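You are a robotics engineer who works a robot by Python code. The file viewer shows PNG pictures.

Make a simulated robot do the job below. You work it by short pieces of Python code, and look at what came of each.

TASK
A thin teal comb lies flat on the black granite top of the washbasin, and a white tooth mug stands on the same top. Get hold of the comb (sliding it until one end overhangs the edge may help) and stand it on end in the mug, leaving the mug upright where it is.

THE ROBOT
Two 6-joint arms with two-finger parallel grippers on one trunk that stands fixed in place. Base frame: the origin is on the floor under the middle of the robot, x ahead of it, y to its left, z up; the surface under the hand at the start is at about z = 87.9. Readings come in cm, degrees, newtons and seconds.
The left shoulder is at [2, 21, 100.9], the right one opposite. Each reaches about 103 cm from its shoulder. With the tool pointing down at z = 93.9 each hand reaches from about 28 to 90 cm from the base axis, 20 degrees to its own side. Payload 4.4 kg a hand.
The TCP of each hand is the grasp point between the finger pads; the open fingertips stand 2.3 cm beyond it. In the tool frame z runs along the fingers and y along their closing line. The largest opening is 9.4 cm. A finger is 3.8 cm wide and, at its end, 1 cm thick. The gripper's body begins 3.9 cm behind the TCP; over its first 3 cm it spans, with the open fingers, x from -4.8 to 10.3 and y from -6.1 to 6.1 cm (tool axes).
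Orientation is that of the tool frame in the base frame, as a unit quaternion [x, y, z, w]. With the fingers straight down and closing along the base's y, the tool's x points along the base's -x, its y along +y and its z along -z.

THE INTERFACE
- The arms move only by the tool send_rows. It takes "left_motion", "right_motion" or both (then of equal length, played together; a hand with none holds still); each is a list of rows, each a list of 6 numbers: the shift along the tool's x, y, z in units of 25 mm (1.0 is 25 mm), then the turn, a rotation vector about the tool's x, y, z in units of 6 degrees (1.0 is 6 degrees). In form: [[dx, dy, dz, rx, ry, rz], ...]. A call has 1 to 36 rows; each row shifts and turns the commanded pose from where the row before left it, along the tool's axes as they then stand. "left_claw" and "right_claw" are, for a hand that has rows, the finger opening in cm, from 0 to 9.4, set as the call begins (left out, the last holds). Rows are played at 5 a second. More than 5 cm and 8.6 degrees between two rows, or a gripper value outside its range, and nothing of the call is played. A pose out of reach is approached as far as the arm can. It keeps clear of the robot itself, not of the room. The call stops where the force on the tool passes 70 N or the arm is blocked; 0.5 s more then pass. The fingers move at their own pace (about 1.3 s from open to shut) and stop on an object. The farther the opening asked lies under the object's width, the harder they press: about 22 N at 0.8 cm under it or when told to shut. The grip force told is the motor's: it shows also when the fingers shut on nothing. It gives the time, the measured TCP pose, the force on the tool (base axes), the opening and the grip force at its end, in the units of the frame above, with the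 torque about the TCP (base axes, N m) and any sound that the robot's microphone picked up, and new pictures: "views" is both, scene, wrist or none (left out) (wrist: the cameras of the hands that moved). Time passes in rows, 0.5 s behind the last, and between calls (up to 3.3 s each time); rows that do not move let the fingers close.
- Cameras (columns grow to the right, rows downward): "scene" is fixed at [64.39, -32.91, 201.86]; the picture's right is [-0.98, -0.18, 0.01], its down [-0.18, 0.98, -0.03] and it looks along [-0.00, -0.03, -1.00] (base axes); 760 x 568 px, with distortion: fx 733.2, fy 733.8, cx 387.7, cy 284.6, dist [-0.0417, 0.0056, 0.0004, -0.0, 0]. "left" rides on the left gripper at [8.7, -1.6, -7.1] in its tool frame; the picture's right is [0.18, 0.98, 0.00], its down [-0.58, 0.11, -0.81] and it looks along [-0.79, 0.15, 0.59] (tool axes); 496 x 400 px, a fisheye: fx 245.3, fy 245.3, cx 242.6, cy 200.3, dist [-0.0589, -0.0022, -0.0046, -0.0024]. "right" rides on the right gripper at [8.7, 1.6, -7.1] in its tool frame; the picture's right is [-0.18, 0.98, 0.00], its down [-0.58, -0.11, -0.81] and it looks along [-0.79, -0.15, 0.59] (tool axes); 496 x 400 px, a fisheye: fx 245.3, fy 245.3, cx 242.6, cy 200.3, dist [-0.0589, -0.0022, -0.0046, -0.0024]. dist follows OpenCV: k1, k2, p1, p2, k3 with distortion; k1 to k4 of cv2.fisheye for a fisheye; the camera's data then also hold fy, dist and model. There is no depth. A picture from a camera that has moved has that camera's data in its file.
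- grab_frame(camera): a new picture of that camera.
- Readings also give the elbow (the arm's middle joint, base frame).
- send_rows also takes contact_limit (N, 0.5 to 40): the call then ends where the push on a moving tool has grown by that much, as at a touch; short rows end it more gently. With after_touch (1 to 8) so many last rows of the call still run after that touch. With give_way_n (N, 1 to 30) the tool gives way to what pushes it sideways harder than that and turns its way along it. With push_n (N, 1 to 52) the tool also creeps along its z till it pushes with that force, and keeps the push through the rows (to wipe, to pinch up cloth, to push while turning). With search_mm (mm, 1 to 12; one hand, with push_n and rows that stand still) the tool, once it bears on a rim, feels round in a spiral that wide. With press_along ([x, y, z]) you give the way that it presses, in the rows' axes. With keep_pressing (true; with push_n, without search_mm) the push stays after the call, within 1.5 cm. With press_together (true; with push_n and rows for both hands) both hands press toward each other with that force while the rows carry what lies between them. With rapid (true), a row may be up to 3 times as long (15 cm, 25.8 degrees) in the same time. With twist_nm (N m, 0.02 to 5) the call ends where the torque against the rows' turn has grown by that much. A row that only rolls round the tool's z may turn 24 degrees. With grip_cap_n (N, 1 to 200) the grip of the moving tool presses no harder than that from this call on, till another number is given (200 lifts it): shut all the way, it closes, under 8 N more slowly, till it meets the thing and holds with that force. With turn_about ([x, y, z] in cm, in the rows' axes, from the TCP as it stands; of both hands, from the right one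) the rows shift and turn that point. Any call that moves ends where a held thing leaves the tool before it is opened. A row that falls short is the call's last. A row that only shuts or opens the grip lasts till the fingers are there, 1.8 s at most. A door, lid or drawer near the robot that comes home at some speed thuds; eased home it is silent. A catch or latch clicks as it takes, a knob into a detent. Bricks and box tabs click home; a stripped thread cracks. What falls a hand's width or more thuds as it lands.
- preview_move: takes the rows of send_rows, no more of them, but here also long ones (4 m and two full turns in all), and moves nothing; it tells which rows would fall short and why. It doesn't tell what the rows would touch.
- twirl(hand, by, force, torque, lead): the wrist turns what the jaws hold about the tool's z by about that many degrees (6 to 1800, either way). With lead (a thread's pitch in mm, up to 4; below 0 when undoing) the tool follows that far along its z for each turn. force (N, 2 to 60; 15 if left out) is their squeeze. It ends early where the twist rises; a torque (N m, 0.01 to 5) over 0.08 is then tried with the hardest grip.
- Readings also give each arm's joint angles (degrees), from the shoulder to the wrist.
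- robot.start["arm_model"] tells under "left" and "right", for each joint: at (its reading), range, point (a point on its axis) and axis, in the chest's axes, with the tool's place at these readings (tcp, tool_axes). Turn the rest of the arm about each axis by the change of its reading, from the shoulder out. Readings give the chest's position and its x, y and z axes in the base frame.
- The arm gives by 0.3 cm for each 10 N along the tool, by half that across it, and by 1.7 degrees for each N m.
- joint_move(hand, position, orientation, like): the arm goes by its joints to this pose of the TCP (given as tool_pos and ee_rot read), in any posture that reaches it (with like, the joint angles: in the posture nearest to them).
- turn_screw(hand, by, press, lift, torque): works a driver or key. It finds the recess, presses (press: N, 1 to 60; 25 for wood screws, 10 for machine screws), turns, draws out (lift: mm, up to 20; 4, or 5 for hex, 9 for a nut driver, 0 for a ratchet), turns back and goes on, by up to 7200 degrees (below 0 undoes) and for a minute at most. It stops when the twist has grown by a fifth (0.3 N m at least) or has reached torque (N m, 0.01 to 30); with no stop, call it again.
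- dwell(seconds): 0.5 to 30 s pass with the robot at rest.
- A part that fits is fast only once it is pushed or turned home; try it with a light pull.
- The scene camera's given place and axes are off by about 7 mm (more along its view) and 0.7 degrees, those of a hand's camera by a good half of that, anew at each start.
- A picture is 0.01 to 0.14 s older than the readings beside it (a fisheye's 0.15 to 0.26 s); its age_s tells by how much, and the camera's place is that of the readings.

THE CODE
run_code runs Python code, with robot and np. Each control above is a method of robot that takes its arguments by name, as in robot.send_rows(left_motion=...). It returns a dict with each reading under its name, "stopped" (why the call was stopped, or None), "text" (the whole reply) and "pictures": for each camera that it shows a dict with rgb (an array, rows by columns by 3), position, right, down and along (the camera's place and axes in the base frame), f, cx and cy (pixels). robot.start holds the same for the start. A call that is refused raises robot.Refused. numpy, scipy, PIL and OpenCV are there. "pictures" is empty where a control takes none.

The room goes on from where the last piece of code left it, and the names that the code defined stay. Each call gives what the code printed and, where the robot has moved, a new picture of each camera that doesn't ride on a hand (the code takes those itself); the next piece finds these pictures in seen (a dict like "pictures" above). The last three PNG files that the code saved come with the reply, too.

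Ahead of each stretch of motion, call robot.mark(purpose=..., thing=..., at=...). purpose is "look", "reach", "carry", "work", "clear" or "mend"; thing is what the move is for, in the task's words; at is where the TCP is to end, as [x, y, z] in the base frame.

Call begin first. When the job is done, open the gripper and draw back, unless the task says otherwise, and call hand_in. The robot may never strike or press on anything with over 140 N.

Request:
begin()

```text
The code runs in /workdir/runs/start0.
t: 0.0
left_tool_pos: [44.85, 20.92, 122.13]
left_ee_rot: [0.001, 1.0, 0.001, 0.0]
left_wrist_force: [0.0, -0.7, 0.6]
left_torque: [0.04, -0.01, 0.01]
left_opening: 9.37
left_grasp_force: 0.0
left_joint angles: [-25.9, 4.8, 0.0, 109.7, -18.6, 75.3, 32.2]
left_elbow: [9.44, 33.52, 145.66]
right_tool_pos: [49.79, -56.57, 122.1]
right_ee_rot: [0.259, 0.966, 0.0, 0.001]
right_wrist_force: [-0.7, -0.3, -0.6]
right_torque: [0.03, 0.02, -0.02]
right_opening: 9.41
right_grasp_force: 0.1
right_joint angles: [15.4, 12.3, 0.0, 81.4, -19.5, 81.2, 16.7]
right_elbow: [15.54, -39.56, 141.65]
chest position: [-0.06, -0.02, 100.81]
chest axes: [[1.0, 0.0, 0.0], [0.0, 1.0, 0.0], [0.0, 0.0, 1.0]]
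at 0 s; pictures: scene
```

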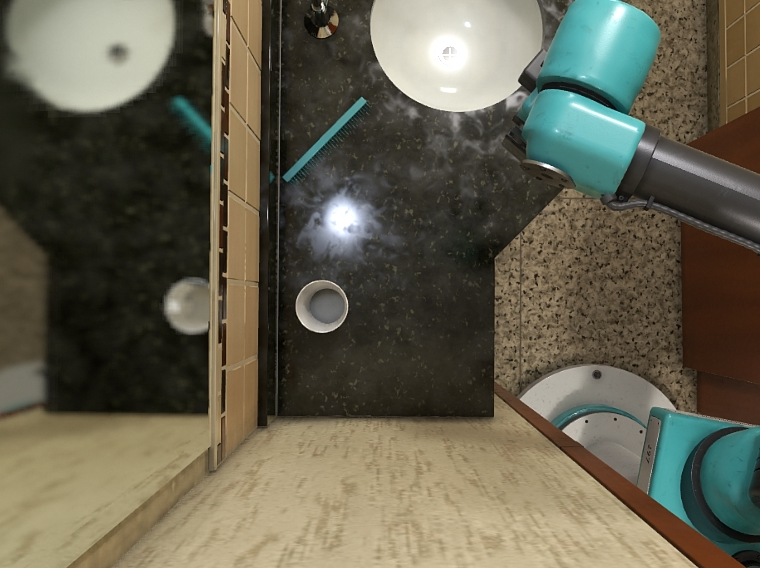

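```python
import cv2, json
from PIL import Image
from scipy.spatial.transform import Rotation as R
print({k:v for k,v in robot.start.items() if k not in('pictures','text')})
s=robot.start['pictures']['scene']
print({k:v for k,v in s.items() if k!='rgb'})
Image.fromarray(s['rgb']).resize((1520,1136),Image.LANCZOS).save('s.png')
for c in('left','right'):
    r=robot.grab_frame(camera=c)
    p=r['pictures'][c]
    print({k:v for k,v in p.items() if k!='rgb'})
    Image.fromarray(p['rgb']).resize((992,800),Image.LANCZOS).save(c+'.png')
```

```text
{'stopped': None, 't': 0.0, 'left_tool_pos': [44.85, 20.92, 122.13], 'left_ee_rot': [0.001, 1.0, 0.001, 0.0], 'left_wrist_force': [0.0, -0.7, 0.6], 'left_torque': [0.04, -0.01, 0.01], 'left_opening': 9.37, 'left_grasp_force': 0.0, 'left_joint angles': [-25.9, 4.8, 0.0, 109.7, -18.6, 75.3, 32.2], 'left_elbow': [9.44, 33.52, 145.66], 'right_tool_pos': [49.79, -56.57, 122.1], 'right_ee_rot': [0.259, 0.966, 0.0, 0.001], 'right_wrist_force': [-0.7, -0.3, -0.6], 'right_torque': [0.03, 0.02, -0.02], 'right_opening': 9.41, 'right_grasp_force': 0.1, 'right_joint angles': [15.4, 12.3, 0.0, 81.4, -19.5, 81.2, 16.7], 'right_elbow': [15.54, -39.56, 141.65], 'chest position': [-0.06, -0.02, 100.81], 'chest axes': [[1.0, 0.0, 0.0], [0.0, 1.0, 0.0], [0.0, 0.0, 1.0]], 'arm_model': {'left': {'at': [-25.93, 4.81, 0.0, 109.68, -18.57, 75.31, 32.17], 'range': [[-129.0, 129.0], [-84.0, 118.0], [0.0, 0.0], [2.0, 147.0], [-164.0, 164.0], [-115.0, 115.0], [-172.0, 172.0]], 'point': [[2.0, 14.84, -16.77], [2.0, 20.96, 0.0], [3.06, 25.27, 13.31], [9.2, 33.53, 44.65], [20.43, 28.0, 45.41], [44.81, 20.98, 39.04], [44.81, 20.97, 32.04]], 'axis': [[0.0, 0.3429, 0.9394], [0.4374, 0.8448, -0.3084], [0.0, 0.0, 0.0], [0.4374, 0.8448, -0.3084], [-0.8184, 0.516, 0.2529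], [0.5333, 0.8459, -0.0002], [-0.0004, 0.0006, 1.0]], 'slides': [False, False, False, False, False, False, False], 'tcp': [44.82, 20.97, 21.34], 'tool_axes': [[-1.0, 0.0011, -0.0004], [0.0011, 1.0, -0.0005], [0.0004, -0.0006, -1.0]]}, 'right': {'at': [15.45, 12.35, 0.0, 81.4, -19.54, 81.22, 16.67], 'range': [[-129.0, 129.0], [-84.0, 118.0], [0.0, 0.0], [2.0, 147.0], [-164.0, 164.0], [-115.0, 115.0], [-172.0, 172.0]], 'point': [[2.0, -14.84, -16.77], [2.0, -20.96, 0.0], [4.89, -26.41, 12.6], [15.5, -39.83, 40.81], [27.16, -43.99, 42.82], [49.76, -56.59, 38.98], [49.76, -56.59, 31.98]], 'axis': [[0.0, 0.3429, -0.9394], [0.2663, 0.9054, 0.3305], [0.0, 0.0, 0.0], [0.2663, 0.9054, 0.3305], [0.9618, -0.2272, -0.1526], [0.2299, 0.9732, 0.0], [0.0, 0.0, -1.0]], 'slides': [False, False, False, False, False, False, False], 'tcp': [49.76, -56.59, 21.27], 'tool_axes': [[-0.8664, 0.4994, 0.0], [0.4994, 0.8664, 0.0], [0.0, 0.0, -1.0]]}}}
{'position': array([ 64.39, -32.91, 201.86]), 'right': array([-0.983 , -0.1835,  0.0056]), 'down': array([-0.1836,  0.9826, -0.0293]), 'along': array([-1.000e-04, -2.980e-02, -9.996e-01]), 'f': 733.2, 'cx': 387.7, 'cy': 284.6, 'fy': 733.8, 'dist': array([-0.0417,  0.0056,  0.0004, -0.    ,  0.    ]), 'model': 'radial', 'age_s': 0.041}
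{'position': array([ 36.13,  19.26, 129.4 ]), 'right': array([-1.836e-01,  9.830e-01,  7.000e-04]), 'down': array([0.5821, 0.1082, 0.8059]), 'along': array([ 0.7921,  0.1484, -0.592 ]), 'f': 245.3, 'cx': 242.6, 'cy': 200.3, 'fy': 245.3, 'dist': array([-0.0589, -0.0022, -0.0046, -0.0024]), 'model': 'fisheye', 'age_s': 0.204}
{'position': array([ 43.08, -51.02, 129.17]), 'right': array([ 6.502e-01,  7.598e-01, -2.000e-04]), 'down': array([ 0.4489, -0.384 ,  0.8068]), 'along': array([ 0.613 , -0.5247, -0.5908]), 'f': 245.3, 'cx': 242.6, 'cy': 200.3, 'fy': 245.3, 'dist': array([-0.0589, -0.0022, -0.0046, -0.0024]), 'model': 'fisheye', 'age_s': 0.243}
at 0 s; pictures: s.png, left.png, right.png
```

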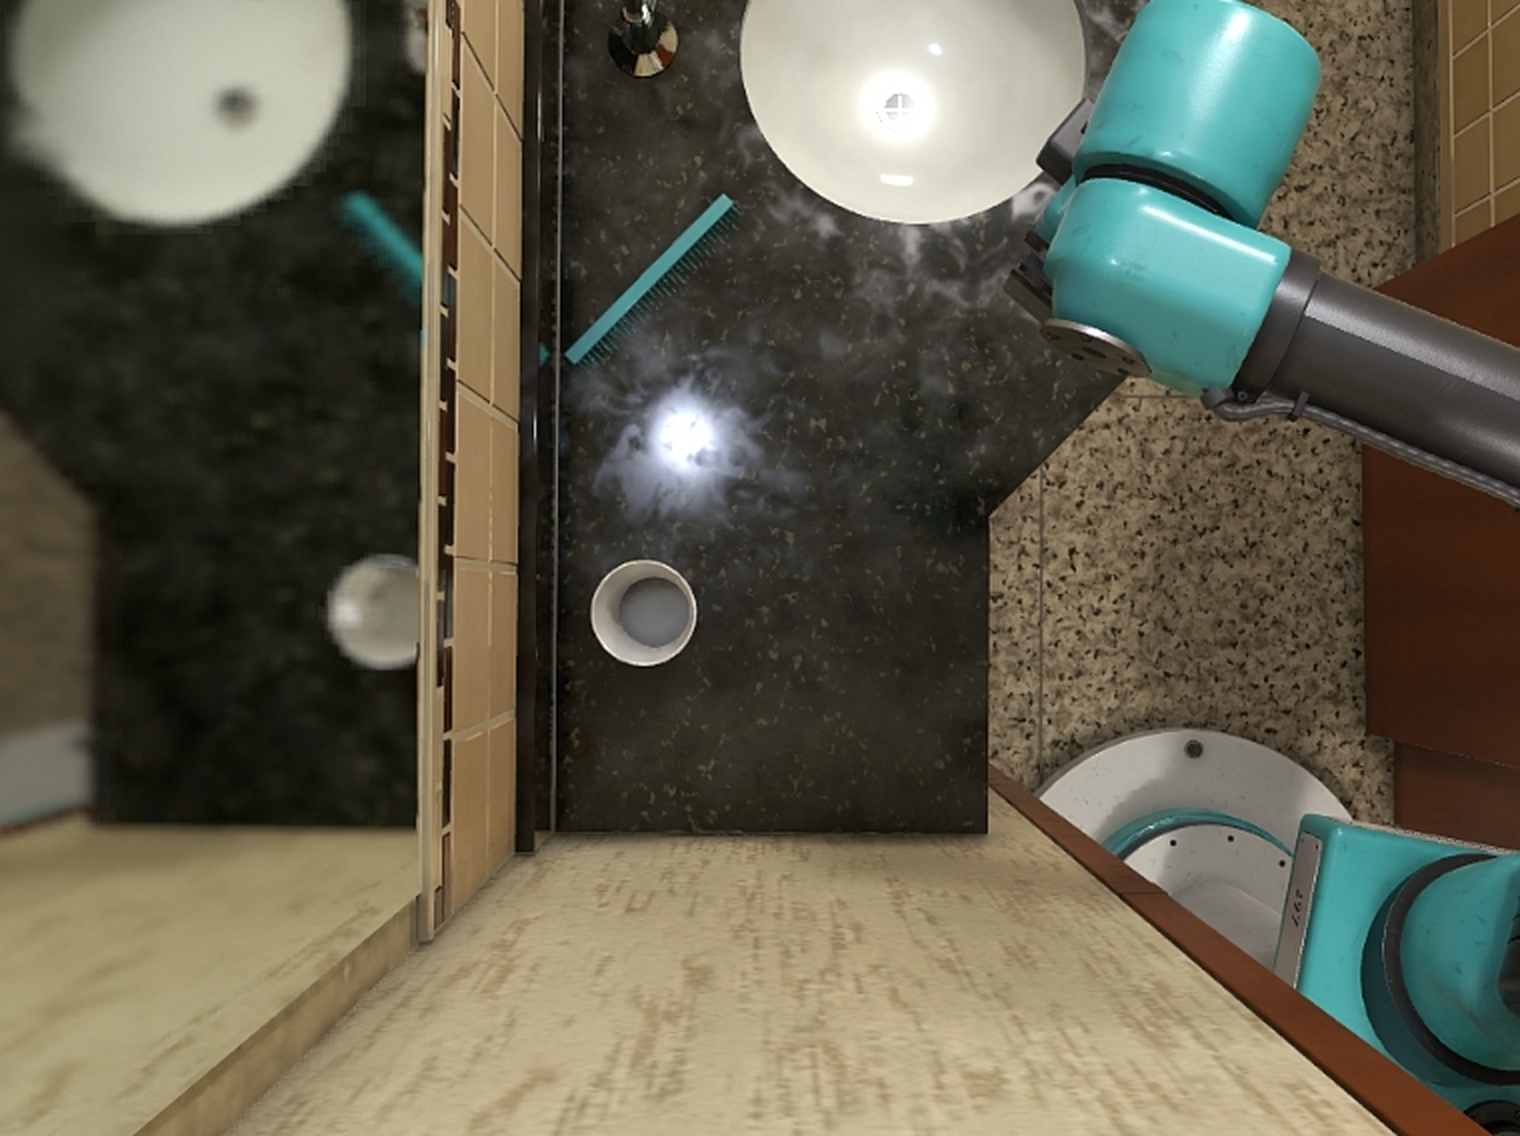

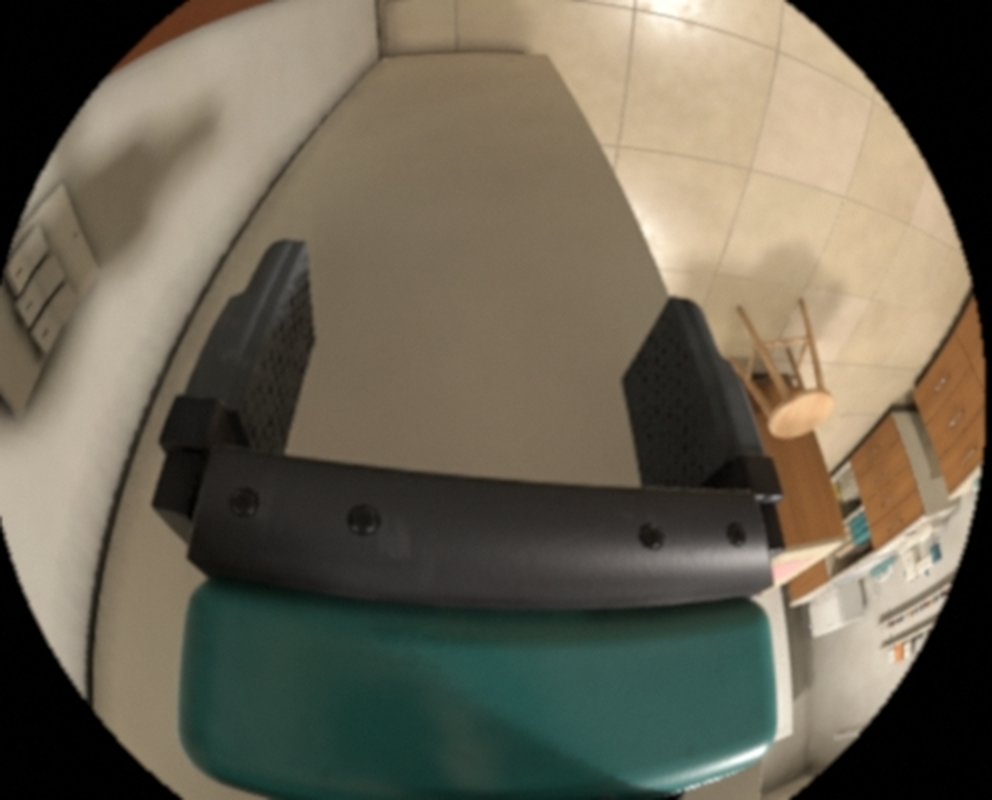

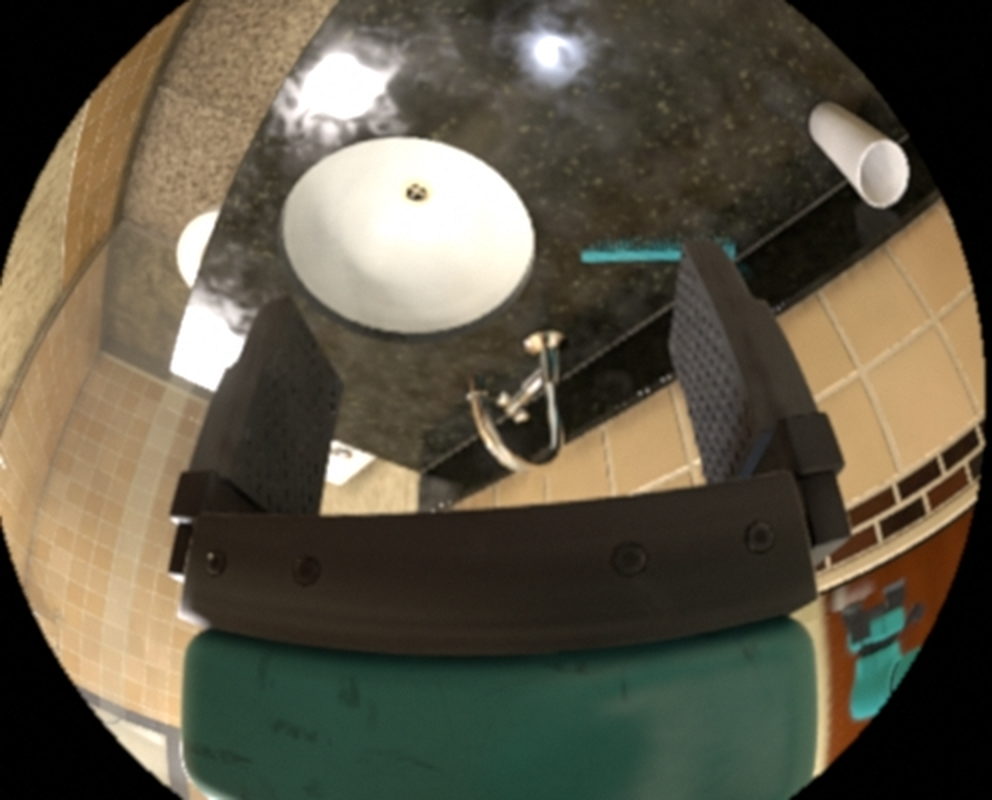

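```python
def ray(p,u,v):
    K=np.array([[p['f'],0,p['cx']],[0,p.get('fy',p['f']),p['cy']],[0,0,1]])
    pt=np.array([[[u,v]]],float)
    if p['model']=='fisheye':
        xd=(u-p['cx'])/p['f']; yd=(v-p['cy'])/p['fy']; td=np.hypot(xd,yd); k=p['dist']; t=td
        for _ in range(30):
            f=t*(1+k[0]*t**2+k[1]*t**4+k[2]*t**6+k[3]*t**8)-td
            df=1+3*k[0]*t**2+5*k[1]*t**4+7*k[2]*t**6+9*k[3]*t**8
            t-=f/df
        s_=np.sin(t)/max(td,1e-9)
        d=xd*s_*p['right']+yd*s_*p['down']+np.cos(t)*p['along']
    else:
        x,y=cv2.undistortPoints(pt,K,np.array(p['dist']))[0,0]
        d=x*p['right']+y*p['down']+p['along']
    return np.array(p['position'],float),d/np.linalg.norm(d)
def onz(p,u,v,z):
    o,d=ray(p,u,v); return o+d*(z-o[2])/d[2]
def proj(p,X):
    X=np.array(X,float)-p['position']
    x,y,z=X@p['right'],X@p['down'],X@p['along']
    k=p['dist']
    if p['model']=='fisheye':
        r=np.hypot(x,y); t=np.arctan2(r,z); td=t*(1+k[0]*t**2+k[1]*t**4+k[2]*t**6+k[3]*t**8)
        return np.array([p['cx']+p['f']*td*x/r,p['cy']+p['fy']*td*y/r])
    x/=z;y/=z;r2=x*x+y*y;c=1+k[0]*r2+k[1]*r2*r2
    return np.array([p['cx']+p['f']*(x*c+2*k[2]*x*y+k[3]*(r2+2*x*x)),p['cy']+p['fy']*(y*c+k[2]*(r2+2*y*y)+2*k[3]*x*y)])
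def tri(obs):
    A=np.zeros((3,3));b=np.zeros(3);rs=[ray(*o) for o in obs]
    for o,d in rs:
        M=np.eye(3)-np.outer(d,d);A+=M;b+=M@o
    X=np.linalg.solve(A,b)
    return X,[round(float(np.linalg.norm(np.cross(X-o,d))),2) for o,d in rs]
def crop(p,u0,v0,u1,v1,k,name,gamma=1.0):
    im=p['rgb'][v0:v1,u0:u1]
    if gamma!=1: im=(255*(im/255.)**gamma).astype(np.uint8)
    Image.fromarray(im).resize(((u1-u0)*k,(v1-v0)*k),Image.BICUBIC).save(name)
np.set_printoptions(precision=2,suppress=True)
S0=s; R0=robot.grab_frame(camera='right')['pictures']['right']
for n,(u,v) in dict(combA=(363,97),combB=(283,177),combA2=(369,104),combB2=(290,184),e1=(494,416),e2=(494,259),e3=(562,188),w1=(277,410),w2=(280,10),basin_n=(456,111),basin_l=(370,28),basin_r=(543,28),tap=(321,21),mugb=(327,306)).items():
    print(n,onz(S0,u,v,87.9))
crop(S0,260,80,390,200,8,'a.png',0.7)
crop(S0,270,260,380,350,8,'b.png',0.8)
crop(R0,270,30,480,200,5,'c.png',0.7)
```

```text
combA [ 73.6  -64.56  87.9 ]
combB [ 83.55 -49.83  87.9 ]
combA2 [ 72.47 -63.64  87.9 ]
combB2 [ 82.27 -48.95  87.9 ]
e1 [ 44.43 -19.31  87.9 ]
e2 [ 48.82 -43.28  87.9 ]
e3 [ 40.29 -56.22  87.9 ]
w1 [ 77.67 -14.07  87.9 ]
w2 [ 89.1  -75.87  87.9 ]
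basin_n [ 58.83 -65.08  87.9 ]
basin_l [ 74.56 -75.62  87.9 ]
basin_r [ 47.65 -80.79  87.9 ]
tap [ 82.38 -75.31  87.9 ]
mugb [ 73.04 -31.31  87.9 ]
at 0 s; pictures: a.png, b.png, c.png
```

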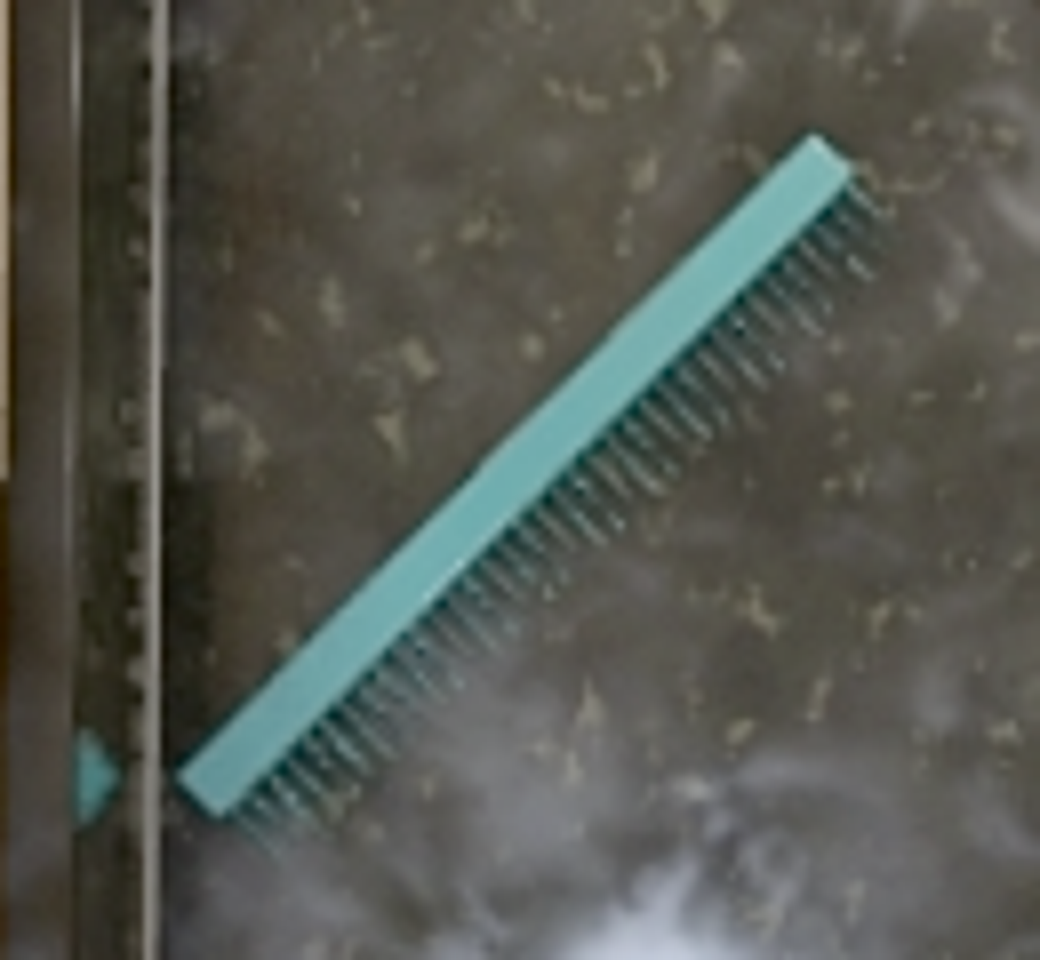

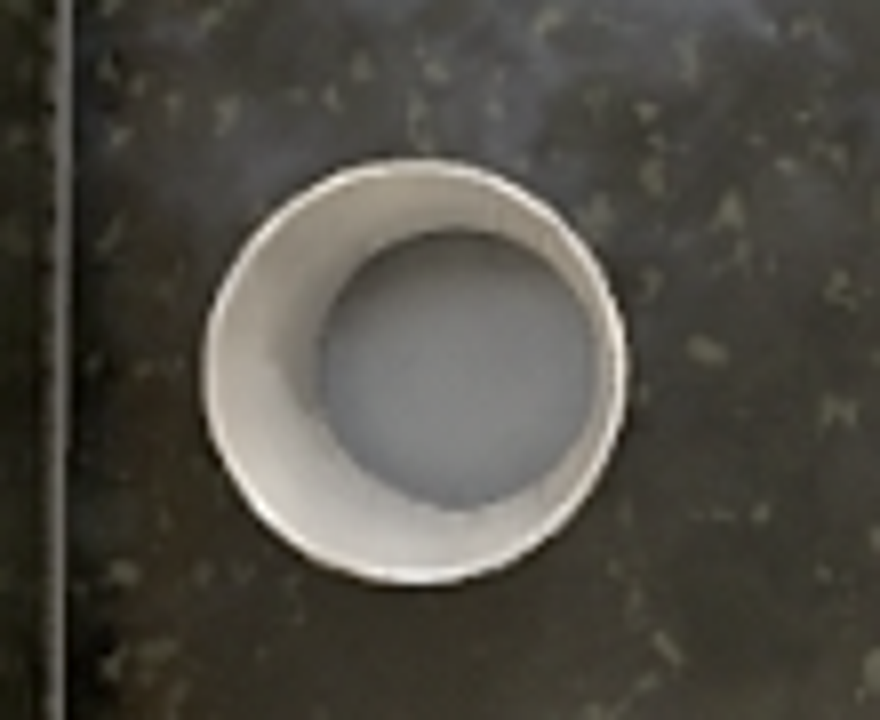

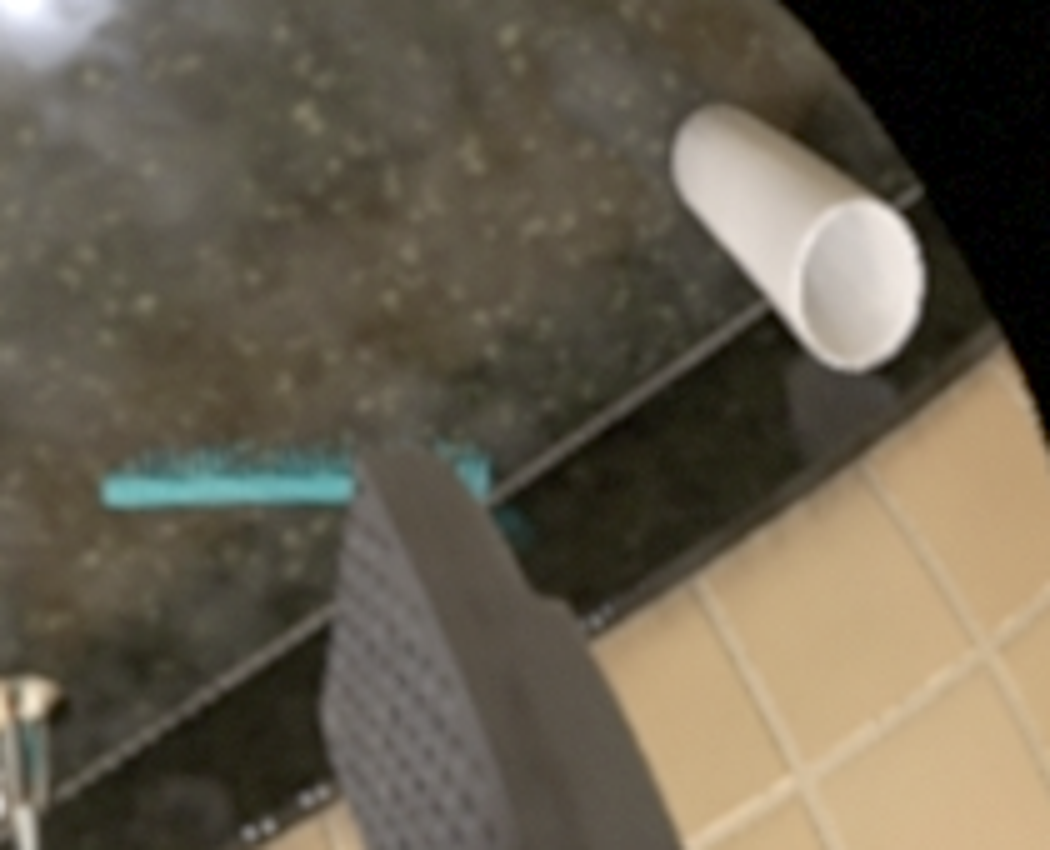

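```python
def sa(x,y): return (260+x/8-0.5,80+y/8-0.5)
def sb(x,y): return (270+x/8-0.5,260+y/8-0.5)
def rc(x,y): return (270+x/5-0.5,30+y/5-0.5)
for n,q in dict(A_back=(815,132),A_sp=(856,172),B_back=(177,776),B_sp=(220,819),teeth=(600,545),teeth2=(872,276)).items(): print(n,onz(S0,*sa(*q),88.2))
print('A tri',tri([(S0,*sa(835,152)),(R0,*rc(103,493))]))
print('rim tri',tri([(S0,*sb(415,371)),(R0,*rc(858,284))]))
rim=tri([(S0,*sb(415,371)),(R0,*rc(858,284))])[0]
print('rim d',np.linalg.norm(onz(S0,*sb(200,371),rim[2])-onz(S0,*sb(630,371),rim[2])), 'bottom',onz(S0,*sb(458,369),88.4),np.linalg.norm(onz(S0,*sb(319,369),88.4)-onz(S0,*sb(598,369),88.4)))
print('tap base',tri([(S0,321,21),(R0,272,171)]))
print('drain',tri([(S0,449.5,53),(R0,208,96)]))
print('A from wrist',onz(R0,*rc(103,493),88.2))
crop(R0,70,130,200,290,6,'a.png',0.55)
crop(R0,320,100,440,270,6,'b.png',0.55)
crop(R0,200,150,320,260,8,'c.png',0.8)
```

```text
A_back [ 73.86 -64.59  88.2 ]
A_sp [ 72.92 -63.95  88.2 ]
B_back [ 83.73 -49.83  88.2 ]
B_sp [ 82.75 -49.15  88.2 ]
teeth [ 76.47 -55.79  88.2 ]
teeth2 [ 72.23 -61.99  88.2 ]
A tri (array([ 73.49, -64.07,  87.12]), [0.48, 0.48])
rim tri (array([ 72.72, -30.88,  97.98]), [0.56, 0.56])
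rim d 7.612403717662675 bottom [ 73.05 -31.37  88.4 ] 5.394290997911302
tap base (array([ 82.68, -75.44,  86.44]), [0.4, 0.4])
drain (array([ 61.26, -79.38,  71.44]), [0.56, 0.56])
A from wrist [ 72.64 -63.25  88.2 ]
at 0 s; pictures: a.png, b.png, c.png
```

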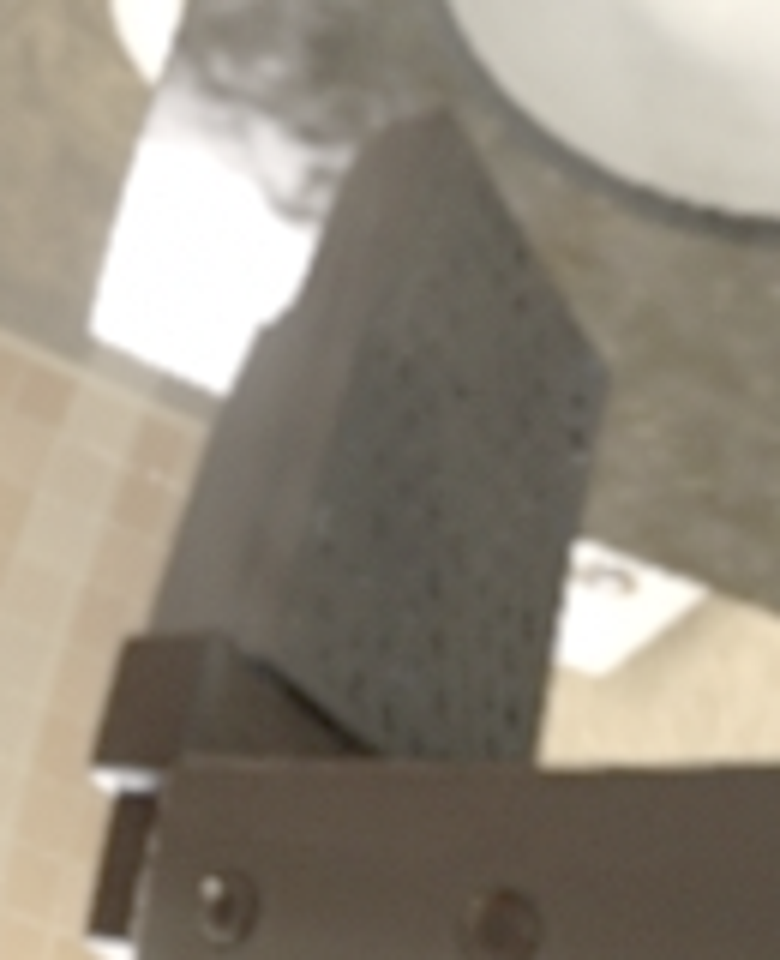

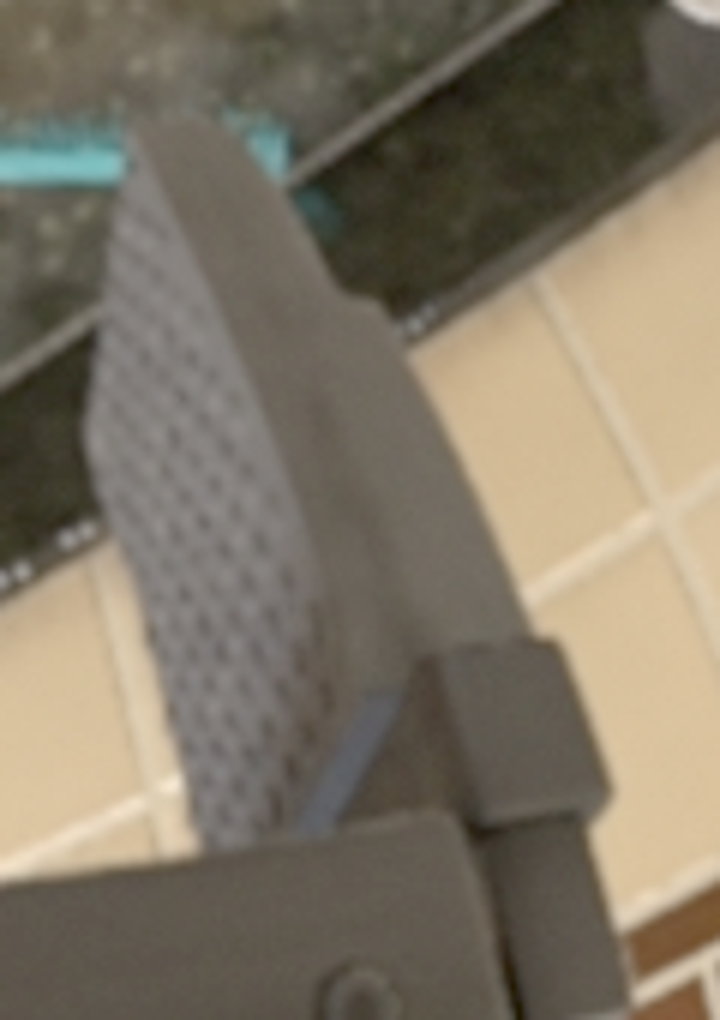

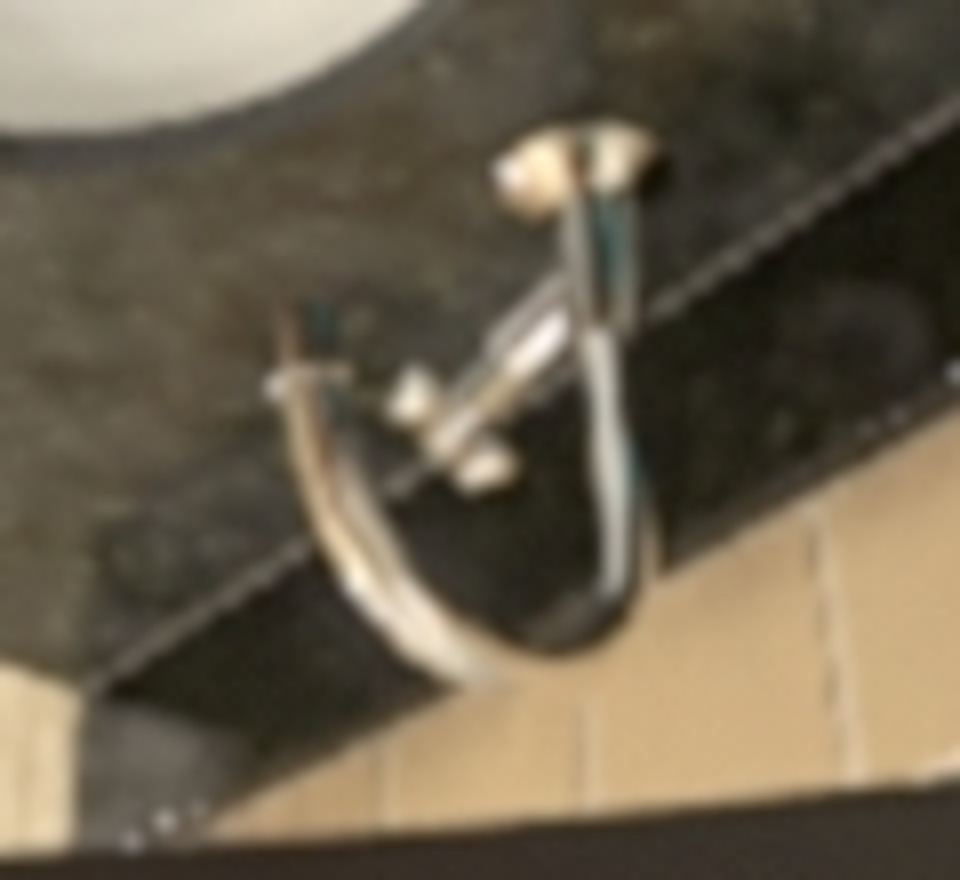

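```python
from scipy.optimize import least_squares
from scipy.spatial.transform import Slerp
st=robot.start
P=np.array(st['right_tool_pos']);Q=R.from_quat(st['right_ee_rot'])
def tool_on_y(p,u,v,y,P,Q):
    o,d=ray(p,u,v);o=Q.inv().apply(o-P);d=Q.inv().apply(d);return o+d*(y-o[1])/d[1]
print('finger -y',[tool_on_y(R0,70+x/6-.5,130+y/6-.5,-4.7,P,Q) for x,y in[(448,103),(610,372)]])
print('finger +y',[tool_on_y(R0,320+x/6-.5,100+y/6-.5,4.7,P,Q) for x,y in[(130,125),(85,440)]])
nw=np.array([0.983,0.183,0]);tw=np.array([-0.183,0.983,0])
tap=np.array([82.0,-74.8,87.9])
for x,y in[(305,300),(310,380),(380,590),(480,670),(600,620),(600,330)]:
    o,d=ray(R0,200+x/8,150+y/8);print('spout',o+d*((tap-o)@tw)/(d@tw))
# backsplash top, mirror frame
for n,(u,v) in dict(bs_bottom=rc(600,425),bs_top=rc(700,555),tile=rc(700,578),frame=(450,280)).items():
    o,d=ray(R0,u,v)
    print(n,[o+d*(c-o@nw)/(d@nw) for c in(73.3,75.5)])
am=st['arm_model']['right'];CH=np.array(st['chest position'])
def fk(q):
    Rr=R.identity();t=np.zeros(3);pts=[];axs=[]
    for i in range(7):
        p=np.array(am['point'][i]);a=np.array(am['axis'][i])
        pts.append(Rr.apply(p)+t+CH);axs.append(Rr.apply(a))
        if i==2: continue
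        r=R.from_rotvec(a/np.linalg.norm(a)*np.radians(q[i]-am['at'][i]))
        t=t+Rr.apply(p-r.apply(p));Rr=Rr*r
    return Rr.apply(am['tcp'])+t+CH,Rr*R.from_matrix(np.array(am['tool_axes']).T),np.array(pts),np.array(axs)
idx=[0,1,3,4,5,6]
def ik(p,rot,q0):
    def f(x):
        q=np.zeros(7);q[idx]=x;a,b,_,_=fk(q);return np.r_[a-p,20*(b*rot.inv()).as_rotvec()]
    r=least_squares(f,np.array(q0)[idx]);q=np.zeros(7);q[idx]=r.x;return q,np.linalg.norm(r.fun)
def ori(head,pitch=0,roll=0):
    # head: heading of tool -x when pointing down; pitch: fingers swing from down toward that heading
    return R.from_euler('z',head,degrees=True)*R.from_euler('y',-pitch,degrees=True)*R.from_quat([0,1,0,0])*R.from_euler('z',roll,degrees=True)
def rows_of(P,Q,poses):
    rows=[]
    for p,r in poses:
        rows.append(list(Q.inv().apply(np.array(p)-P)/2.5)+list(np.degrees((Q.inv()*r).as_rotvec())/6));P=np.array(p,float);Q=r
    return [[float(x) for x in r] for r in rows]
q0=np.array(am['at'])
for n,p,r in [('pick',[74.0,-61,90.2],ori(56))]+[('place%d_%d'%(h,pt),np.array([72.7,-31,z])-2.1*ori(h,pt).apply([0,0,1]),ori(h,pt)) for h in(10,30,45,56) for pt,z in((90,116),(90,103.5),(75,103.5))]:
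    q,e=ik(np.array(p),r,q0);_,_,pts,ax=fk(q);print(n,q,round(e,3),'elbow',pts[3],'fore',pts[4],'wrist',pts[5],'side',pts[5]+7*ax[5])
```

```text
finger -y [array([ 2.2 , -4.7 ,  1.64]), array([-1.42, -4.7 ,  1.6 ])]
finger +y [array([2.16, 4.7 , 1.52]), array([-1.62,  4.7 ,  1.75])]
spout [ 71.71 -76.72  97.8 ]
spout [ 71.9  -76.68 100.24]
spout [ 74.02 -76.28 105.43]
spout [ 77.12 -75.71 106.53]
spout [ 81.5  -74.89 103.55]
spout [ 82.57 -74.69  93.26]
bs_bottom [array([ 82.33, -41.7 ,  88.16]), array([ 84.47, -41.19,  85.92])]
bs_top [array([ 82.24, -41.23,  97.43]), array([ 84.38, -40.69,  95.69])]
tile [array([ 82.35, -41.78,  98.38]), array([ 84.49, -41.27,  96.69])]
frame [array([ 82.77, -44.06, 125.2 ]), array([ 84.94, -43.68, 124.99])]
pick [ 21.25  59.3    0.    40.52 -19.46  73.58 -72.78] 0.0 elbow [ 41.37 -42.36 114.67] fore [ 52.91 -47.26 115.03] wrist [ 74.   -61.   107.91] side [ 76.02 -54.3  107.91]
place10_90 [  0.67  22.34   0.   114.14 -14.57 -43.96  -9.78] 0.0 elbow [ 23.51 -35.52 139.89] fore [ 34.64 -33.65 134.42] wrist [ 53.19 -34.44 116.  ] side [ 51.99 -27.65 117.19]
place10_90 [  5.52  33.33   0.   118.39 -17.38 -59.38 -11.62] 0.0 elbow [ 30.93 -36.24 134.44] fore [ 40.11 -34.15 126.15] wrist [ 53.19 -34.44 103.5 ] side [ 52.   -27.69 104.91]
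place10_75 [  3.23  29.15   0.   115.3  -11.61 -37.39 -13.69] 0.0 elbow [ 28.26 -35.69 136.79] fore [ 38.47 -33.74 129.77] wrist [ 53.86 -34.32 108.63] side [ 53.1  -27.55 110.23]
place30_90 [  9.85  23.63   0.   112.86 -54.08 -48.97  16.92] 0.0 elbow [ 24.11 -38.72 138.19] fore [ 35.08 -38.53 132.12] wrist [ 55.54 -40.9  116.  ] side [ 52.2  -35.11 113.96]
place30_90 [ 13.82  33.8    0.   116.03 -50.63 -59.04   5.68] 0.0 elbow [ 30.51 -40.12 132.76] fore [ 39.74 -39.44 124.29] wrist [ 55.54 -40.9  103.5 ] side [ 52.06 -34.87 102.81]
place30_75 [ 12.09  29.78   0.   114.91 -55.27 -40.35  12.38] 0.0 elbow [ 28.13 -39.47 135.1 ] fore [ 38.1  -38.97 127.51] wrist [ 56.13 -40.57 108.63] side [ 52.37 -34.84 107.18]
place45_90 [ 15.67  26.88   0.   106.37 -78.63 -57.91  32.92] 0.0 elbow [ 25.82 -40.94 135.95] fore [ 36.84 -42.08 130.07] wrist [ 58.69 -45.01 116.  ] side [ 54.54 -40.85 112.2 ]
place45_90 [ 19.11  36.18   0.   109.73 -74.56 -63.04  19.37] 0.0 elbow [ 31.15 -42.6  130.52] fore [ 40.64 -43.11 122.33] wrist [ 58.69 -45.01 103.5 ] side [ 54.02 -40.34 101.18]
place45_75 [ 18.12  32.42   0.   108.72 -84.41 -47.85  29.26] 0.0 elbow [ 29.06 -42.1  132.79] fore [ 39.16 -42.92 125.4 ] wrist [ 59.17 -44.53 108.63] side [ 54.23 -40.84 105.32]
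place56_90 [ 18.49  30.33   0.    99.18 -92.44 -66.45  41.97] 0.0 elbow [ 27.69 -42.2  133.83] fore [ 38.84 -44.2  128.44] wrist [ 61.62 -47.42 116.  ] side [ 57.31 -44.51 111.32]
place56_90 [ 21.82  38.98   0.   102.78 -89.72 -68.56  28.67] 0.0 elbow [ 32.21 -43.94 128.38] fore [ 42.01 -45.3  120.68] wrist [ 61.62 -47.42 103.5 ] side [ 56.53 -43.99 100.14]
place56_75 [  21.04   35.44    0.    101.45 -101.1   -55.96   38.66] 0.0 elbow [ 30.37 -43.5  130.62] fore [ 40.72 -45.23 123.75] wrist [ 62.   -46.86 108.63] side [ 56.84 -44.74 104.4 ]
at 0 s; pictures: none, as the robot has not moved
```

```python
qp,_=ik(np.array([74.0,-60.9,90.2]),ori(56),q0)
for h in(45,60,75,90):
  for z in(118,103.3):
    r=ori(h,78,180);p=np.array([72.7,-31,z])+3.7*np.array([np.cos(np.radians(h)),np.sin(np.radians(h)),0])-2.1*r.apply([0,0,1])
    q,e=ik(p,r,[20,35,0,100,88,66,42]);_,_,pts,ax=fk(q);print(h,z,q,round(e,3),'elbow',pts[3],'fore',pts[4],'wrist',pts[5],'side',pts[5]+7*ax[5],'x',r.apply([1,0,0]),'ang',round(np.degrees((ori(56).inv()*r).magnitude())))
def ease(t): return t*t*(3-2*t)
def bez(cp,t):
    cp=[np.array(c,float) for c in cp]
    while len(cp)>1: cp=[a+(b-a)*t for a,b in zip(cp,cp[1:])]
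    return cp[0]
def path(P,Q,cps,r,n,rot_end=1.0):
    rv=(Q.inv()*r).as_rotvec()
    return [(bez([P]+cps,ease(i/n)),Q*R.from_rotvec(rv*ease(min(1,i/n/rot_end)))) for i in range(1,n+1)]
hov=np.array([74.0,-60.9,95.0])
ps=path(P,Q,[[66,-57,118],[74,-60.5,108],hov],ori(56.2),20,0.85)
rows=rows_of(P,Q,ps);print(np.abs(rows).max(0))
print(robot.preview_move(right_motion=rows)['text'])
```

```text
45 118 [ 9.44 28.3   0.   76.68 68.75 47.21 77.46] 0.0 elbow [ 27.37 -38.41 136.21] fore [ 39.71 -40.64 136.35] wrist [ 61.61 -42.09 122.12] side [ 63.69 -42.16 128.8 ] x [0.15 0.15 0.98] ang 171
45 103.3 [15.41 37.44  0.   82.89 81.25 48.6  55.51] 0.0 elbow [ 32.48 -40.77 130.46] fore [ 44.34 -42.99 127.04] wrist [ 61.61 -42.09 107.42] side [ 65.27 -44.04 113.06] x [0.15 0.15 0.98] ang 171
60 118 [10.43 32.53  0.   68.31 62.82 64.21 80.38] 0.0 elbow [ 30.07 -38.61 134.  ] fore [ 42.28 -41.33 134.92] wrist [ 64.86 -44.58 122.12] side [ 66.59 -43.92 128.87] x [0.1  0.18 0.98] ang 177
60 103.3 [15.37 40.86  0.   74.96 69.15 62.4  62.92] 0.0 elbow [ 34.43 -40.58 128.45] fore [ 46.44 -43.17 125.94] wrist [ 64.86 -44.58 107.42] side [ 68.27 -45.05 113.51] x [0.1  0.18 0.98] ang 177
75 118 [10.74 37.86  0.   58.04 59.18 81.4  82.34] 0.0 elbow [ 33.32 -38.37 131.09] fore [ 45.32 -41.48 133.  ] wrist [ 68.64 -46.14 122.12] side [ 69.92 -44.99 128.9 ] x [0.05 0.2  0.98] ang 165
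75 103.3 [14.97 45.26  0.   65.65 61.02 77.46 67.01] 0.0 elbow [ 36.82 -40.03 125.8 ] fore [ 48.93 -42.93 124.31] wrist [ 68.64 -46.14 107.42] side [ 71.63 -45.56 113.72] x [0.05 0.2  0.98] ang 165
90 118 [10.39 44.3   0.   45.58 57.53 98.86 84.55] 0.0 elbow [ 36.95 -37.51 127.36] fore [ 48.6  -40.93 130.51] wrist [ 72.7  -46.68 122.12] side [ 73.37 -45.23 128.93] x [-0.    0.21  0.98] ang 154
90 103.3 [14.08 50.55  0.   54.91 55.43 93.27 69.46] 0.0 elbow [ 39.49 -38.93 122.52] fore [ 51.63 -42.06 122.22] wrist [ 72.7  -46.68 107.42] side [ 75.16 -45.31 113.83] x [-0.    0.21  0.98] ang 154
[0.96 0.43 0.91 0.   0.   1.27]
every row is in reach
at 0 s; pictures: scene
```

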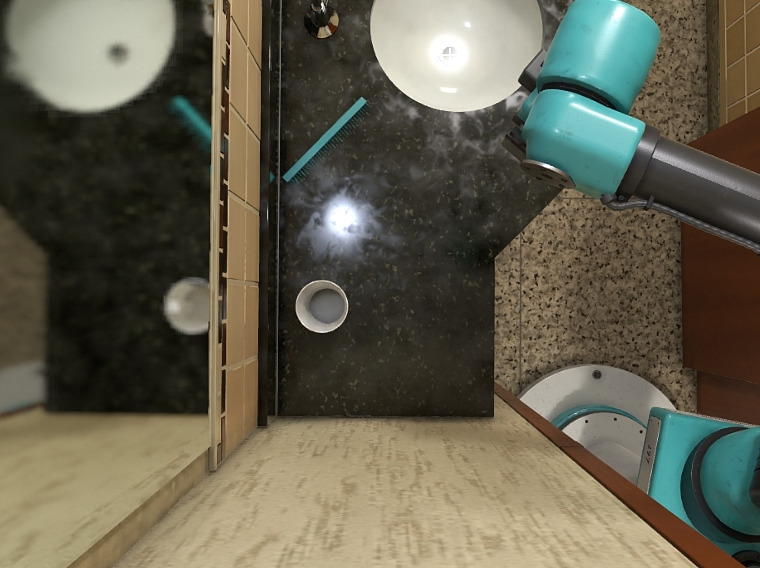

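```python
def go(ps,**kw):
    global P,Q,last
    r=robot.send_rows(right_motion=rows_of(P,Q,ps),**kw);last=r
    if r['stopped']: P=np.array(r['right_tool_pos']);Q=R.from_quat(r['right_ee_rot'])
    else: P=np.array(ps[-1][0],float);Q=ps[-1][1]
    print('\n'.join(l for l in r['text'].split('\n') if not l.startswith(('left','chest'))))
    print('cmd',P,'rot err',np.degrees((R.from_quat(r['right_ee_rot'])*Q.inv()).as_rotvec()))
    return r
robot.mark(purpose='reach',thing='comb',at=[74.0,-60.9,95.0])
r=go(ps,right_claw=5.0,views='both')
R1=robot.grab_frame(camera='right')['pictures']['right'];S1=r['pictures']['scene']
crop(R1,0,0,496,400,2,'a.png',0.8);crop(R1,150,40,350,260,5,'b.png',0.7)
```

```text
t: 4.5
right_tool_pos: [73.97, -60.98, 94.9]
right_ee_rot: [-0.47, 0.883, -0.001, -0.002]
right_wrist_force: [0.0, -0.3, -0.8]
right_torque: [0.0, -0.04, -0.03]
right_opening: 4.99
right_grasp_force: 0.1
right_joint angles: [20.1, 57.5, 0.0, 37.6, -19.5, 78.5, -73.3]
right_elbow: [41.0, -41.69, 116.29]
right joints allow a turn about the tool's z of: [240.0, -90.0]
cmd [ 74.  -60.9  95. ] rot err [-0.21  0.15 -0.15]
at 4 s; pictures: scene, a.png, b.png
```

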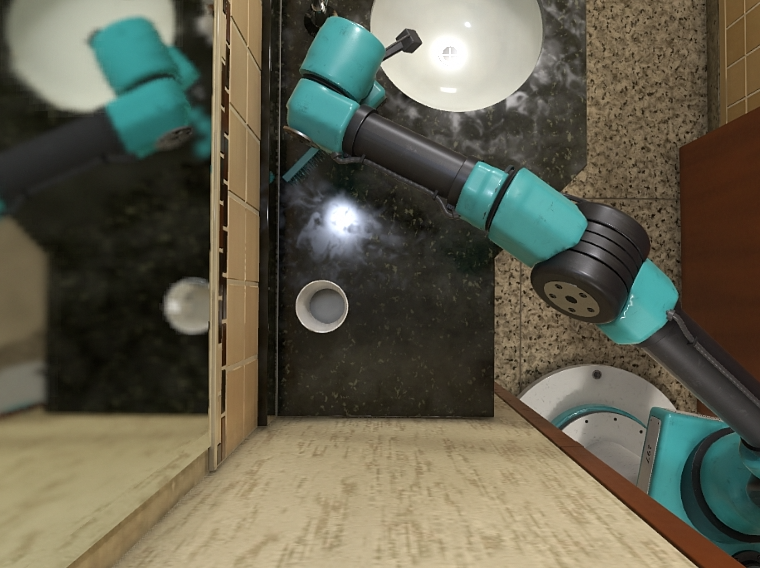

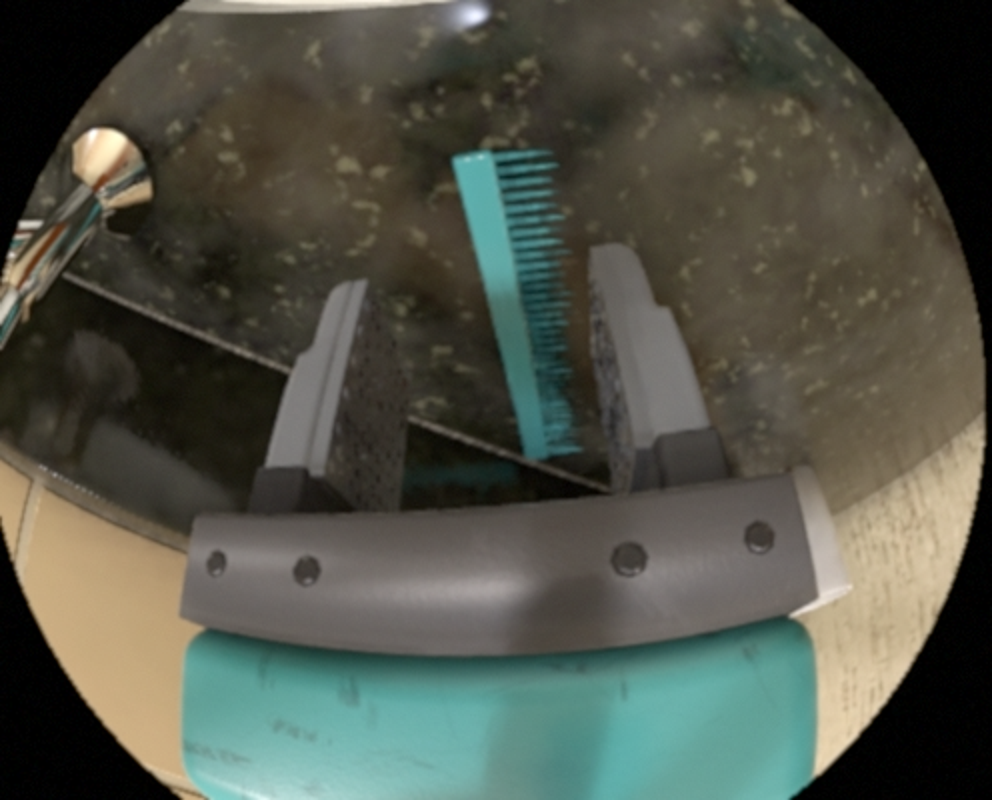

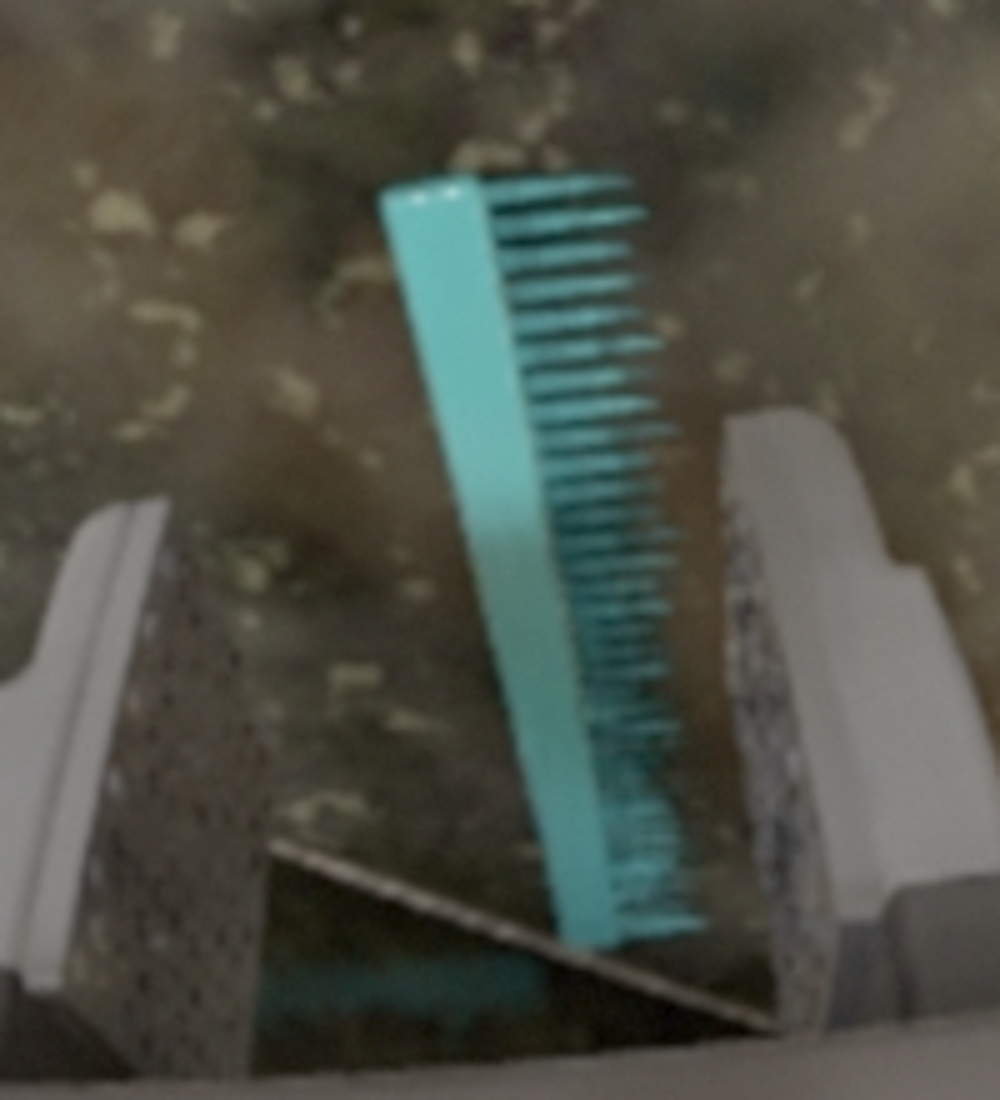

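```python
Pm=np.array(last['right_tool_pos']);Qm=R.from_quat(last['right_ee_rot'])
def rb(x,y): return (150+x/5-.5,40+y/5-.5)
for n,q in dict(A_back=(380,195),A_sp=(480,180),A_tip=(650,210),mid_tip=(682,428),B_back=(562,948),B_sp=(618,942),B_tip=(707,923)).items():
    X=onz(R1,*rb(*q),88.2);print(n,X,Qm.inv().apply(X-Pm))
print('fingers',tool_on_y(R1,*rb(170,497),-2.5,Pm,Qm),tool_on_y(R1,*rb(725,418),2.5,Pm,Qm))
print(tri([(R1,*rb(430,187)),(R0,*rc(103,493))]),tri([(R1,*rb(590,945)),(R0,*rc(490,487))]),tri([(R1,*rb(590,945)),(S0,*sa(198,797))]))
# hand-camera offset from the known fingertip corners
cam=dict(R1);cam['position']=Qm.inv().apply(R1['position']-Pm)
for k in('right','down','along'):cam[k]=Qm.inv().apply(R1[k])
obs=[((1.9,-4.7,2.3),(70+448/6-.5,130+103/6-.5)),((-1.9,-4.7,2.3),(70+610/6-.5,130+372/6-.5)),((1.9,4.7,2.3),(320+130/6-.5,100+125/6-.5)),((-1.9,4.7,2.3),(320+85/6-.5,100+440/6-.5)),((1.9,-2.5,2.3),rb(170,497)),((1.9,2.5,2.3),rb(725,418))]
for X,uv in obs: print(proj(cam,X)-uv)
def camx(x):
    c=dict(cam);c['position']=cam['position']+x[:3];rr=R.from_rotvec(np.radians(x[3:6]))
    for k in('right','down','along'):c[k]=rr.apply(cam[k])
    return c
sol=least_squares(lambda x:np.r_[np.concatenate([proj(camx(x),np.array(X)+[0,0,x[6]])-uv for X,uv in obs])/0.7,x[:3]/0.3,x[3:6]/0.35,x[6]/0.15],np.zeros(7));print(sol.x,sol.fun)
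```

```text
A_back [ 73.03 -63.38  88.2 ] [ 2.49 -0.57  6.71]
A_sp [ 72.03 -62.67  88.2 ] [2.46 0.66 6.71]
A_tip [ 70.78 -60.95  88.2 ] [1.73 2.66 6.71]
mid_tip [ 72.66 -57.97  88.2 ] [-1.79  2.76  6.69]
B_back [ 83.25 -48.38  88.2 ] [-15.66  -0.66   6.63]
B_sp [ 82.17 -47.68  88.2 ] [-15.64   0.62   6.63]
B_tip [ 80.24 -46.89  88.2 ] [-15.22   2.67   6.63]
fingers [ 1.92 -2.5   1.86] [ 3.51  2.5  -0.35]
(array([ 72.39, -63.14,  88.55]), [0.01, 0.01]) (array([ 82.61, -48.14,  88.27]), [0.02, 0.02]) (array([ 82.62, -49.08,  88.88]), [0.59, 0.59])
[ 3.38 -4.53]
[ 2.58 -4.66]
[-9.27 -5.87]
[-5.93 -4.54]
[ 1.68 -5.3 ]
[-7.34 -5.16]
[-0.18 -0.24  0.66  0.06 -0.54 -0.44 -0.17] [-0.05  0.    1.39  1.59 -0.59 -1.38  0.13  2.57  0.91 -1.22 -1.36 -0.87
 -0.61 -0.79  2.21  0.16 -1.55 -1.25 -1.1 ]
at 4 s; pictures: none, as the robot has not moved
```

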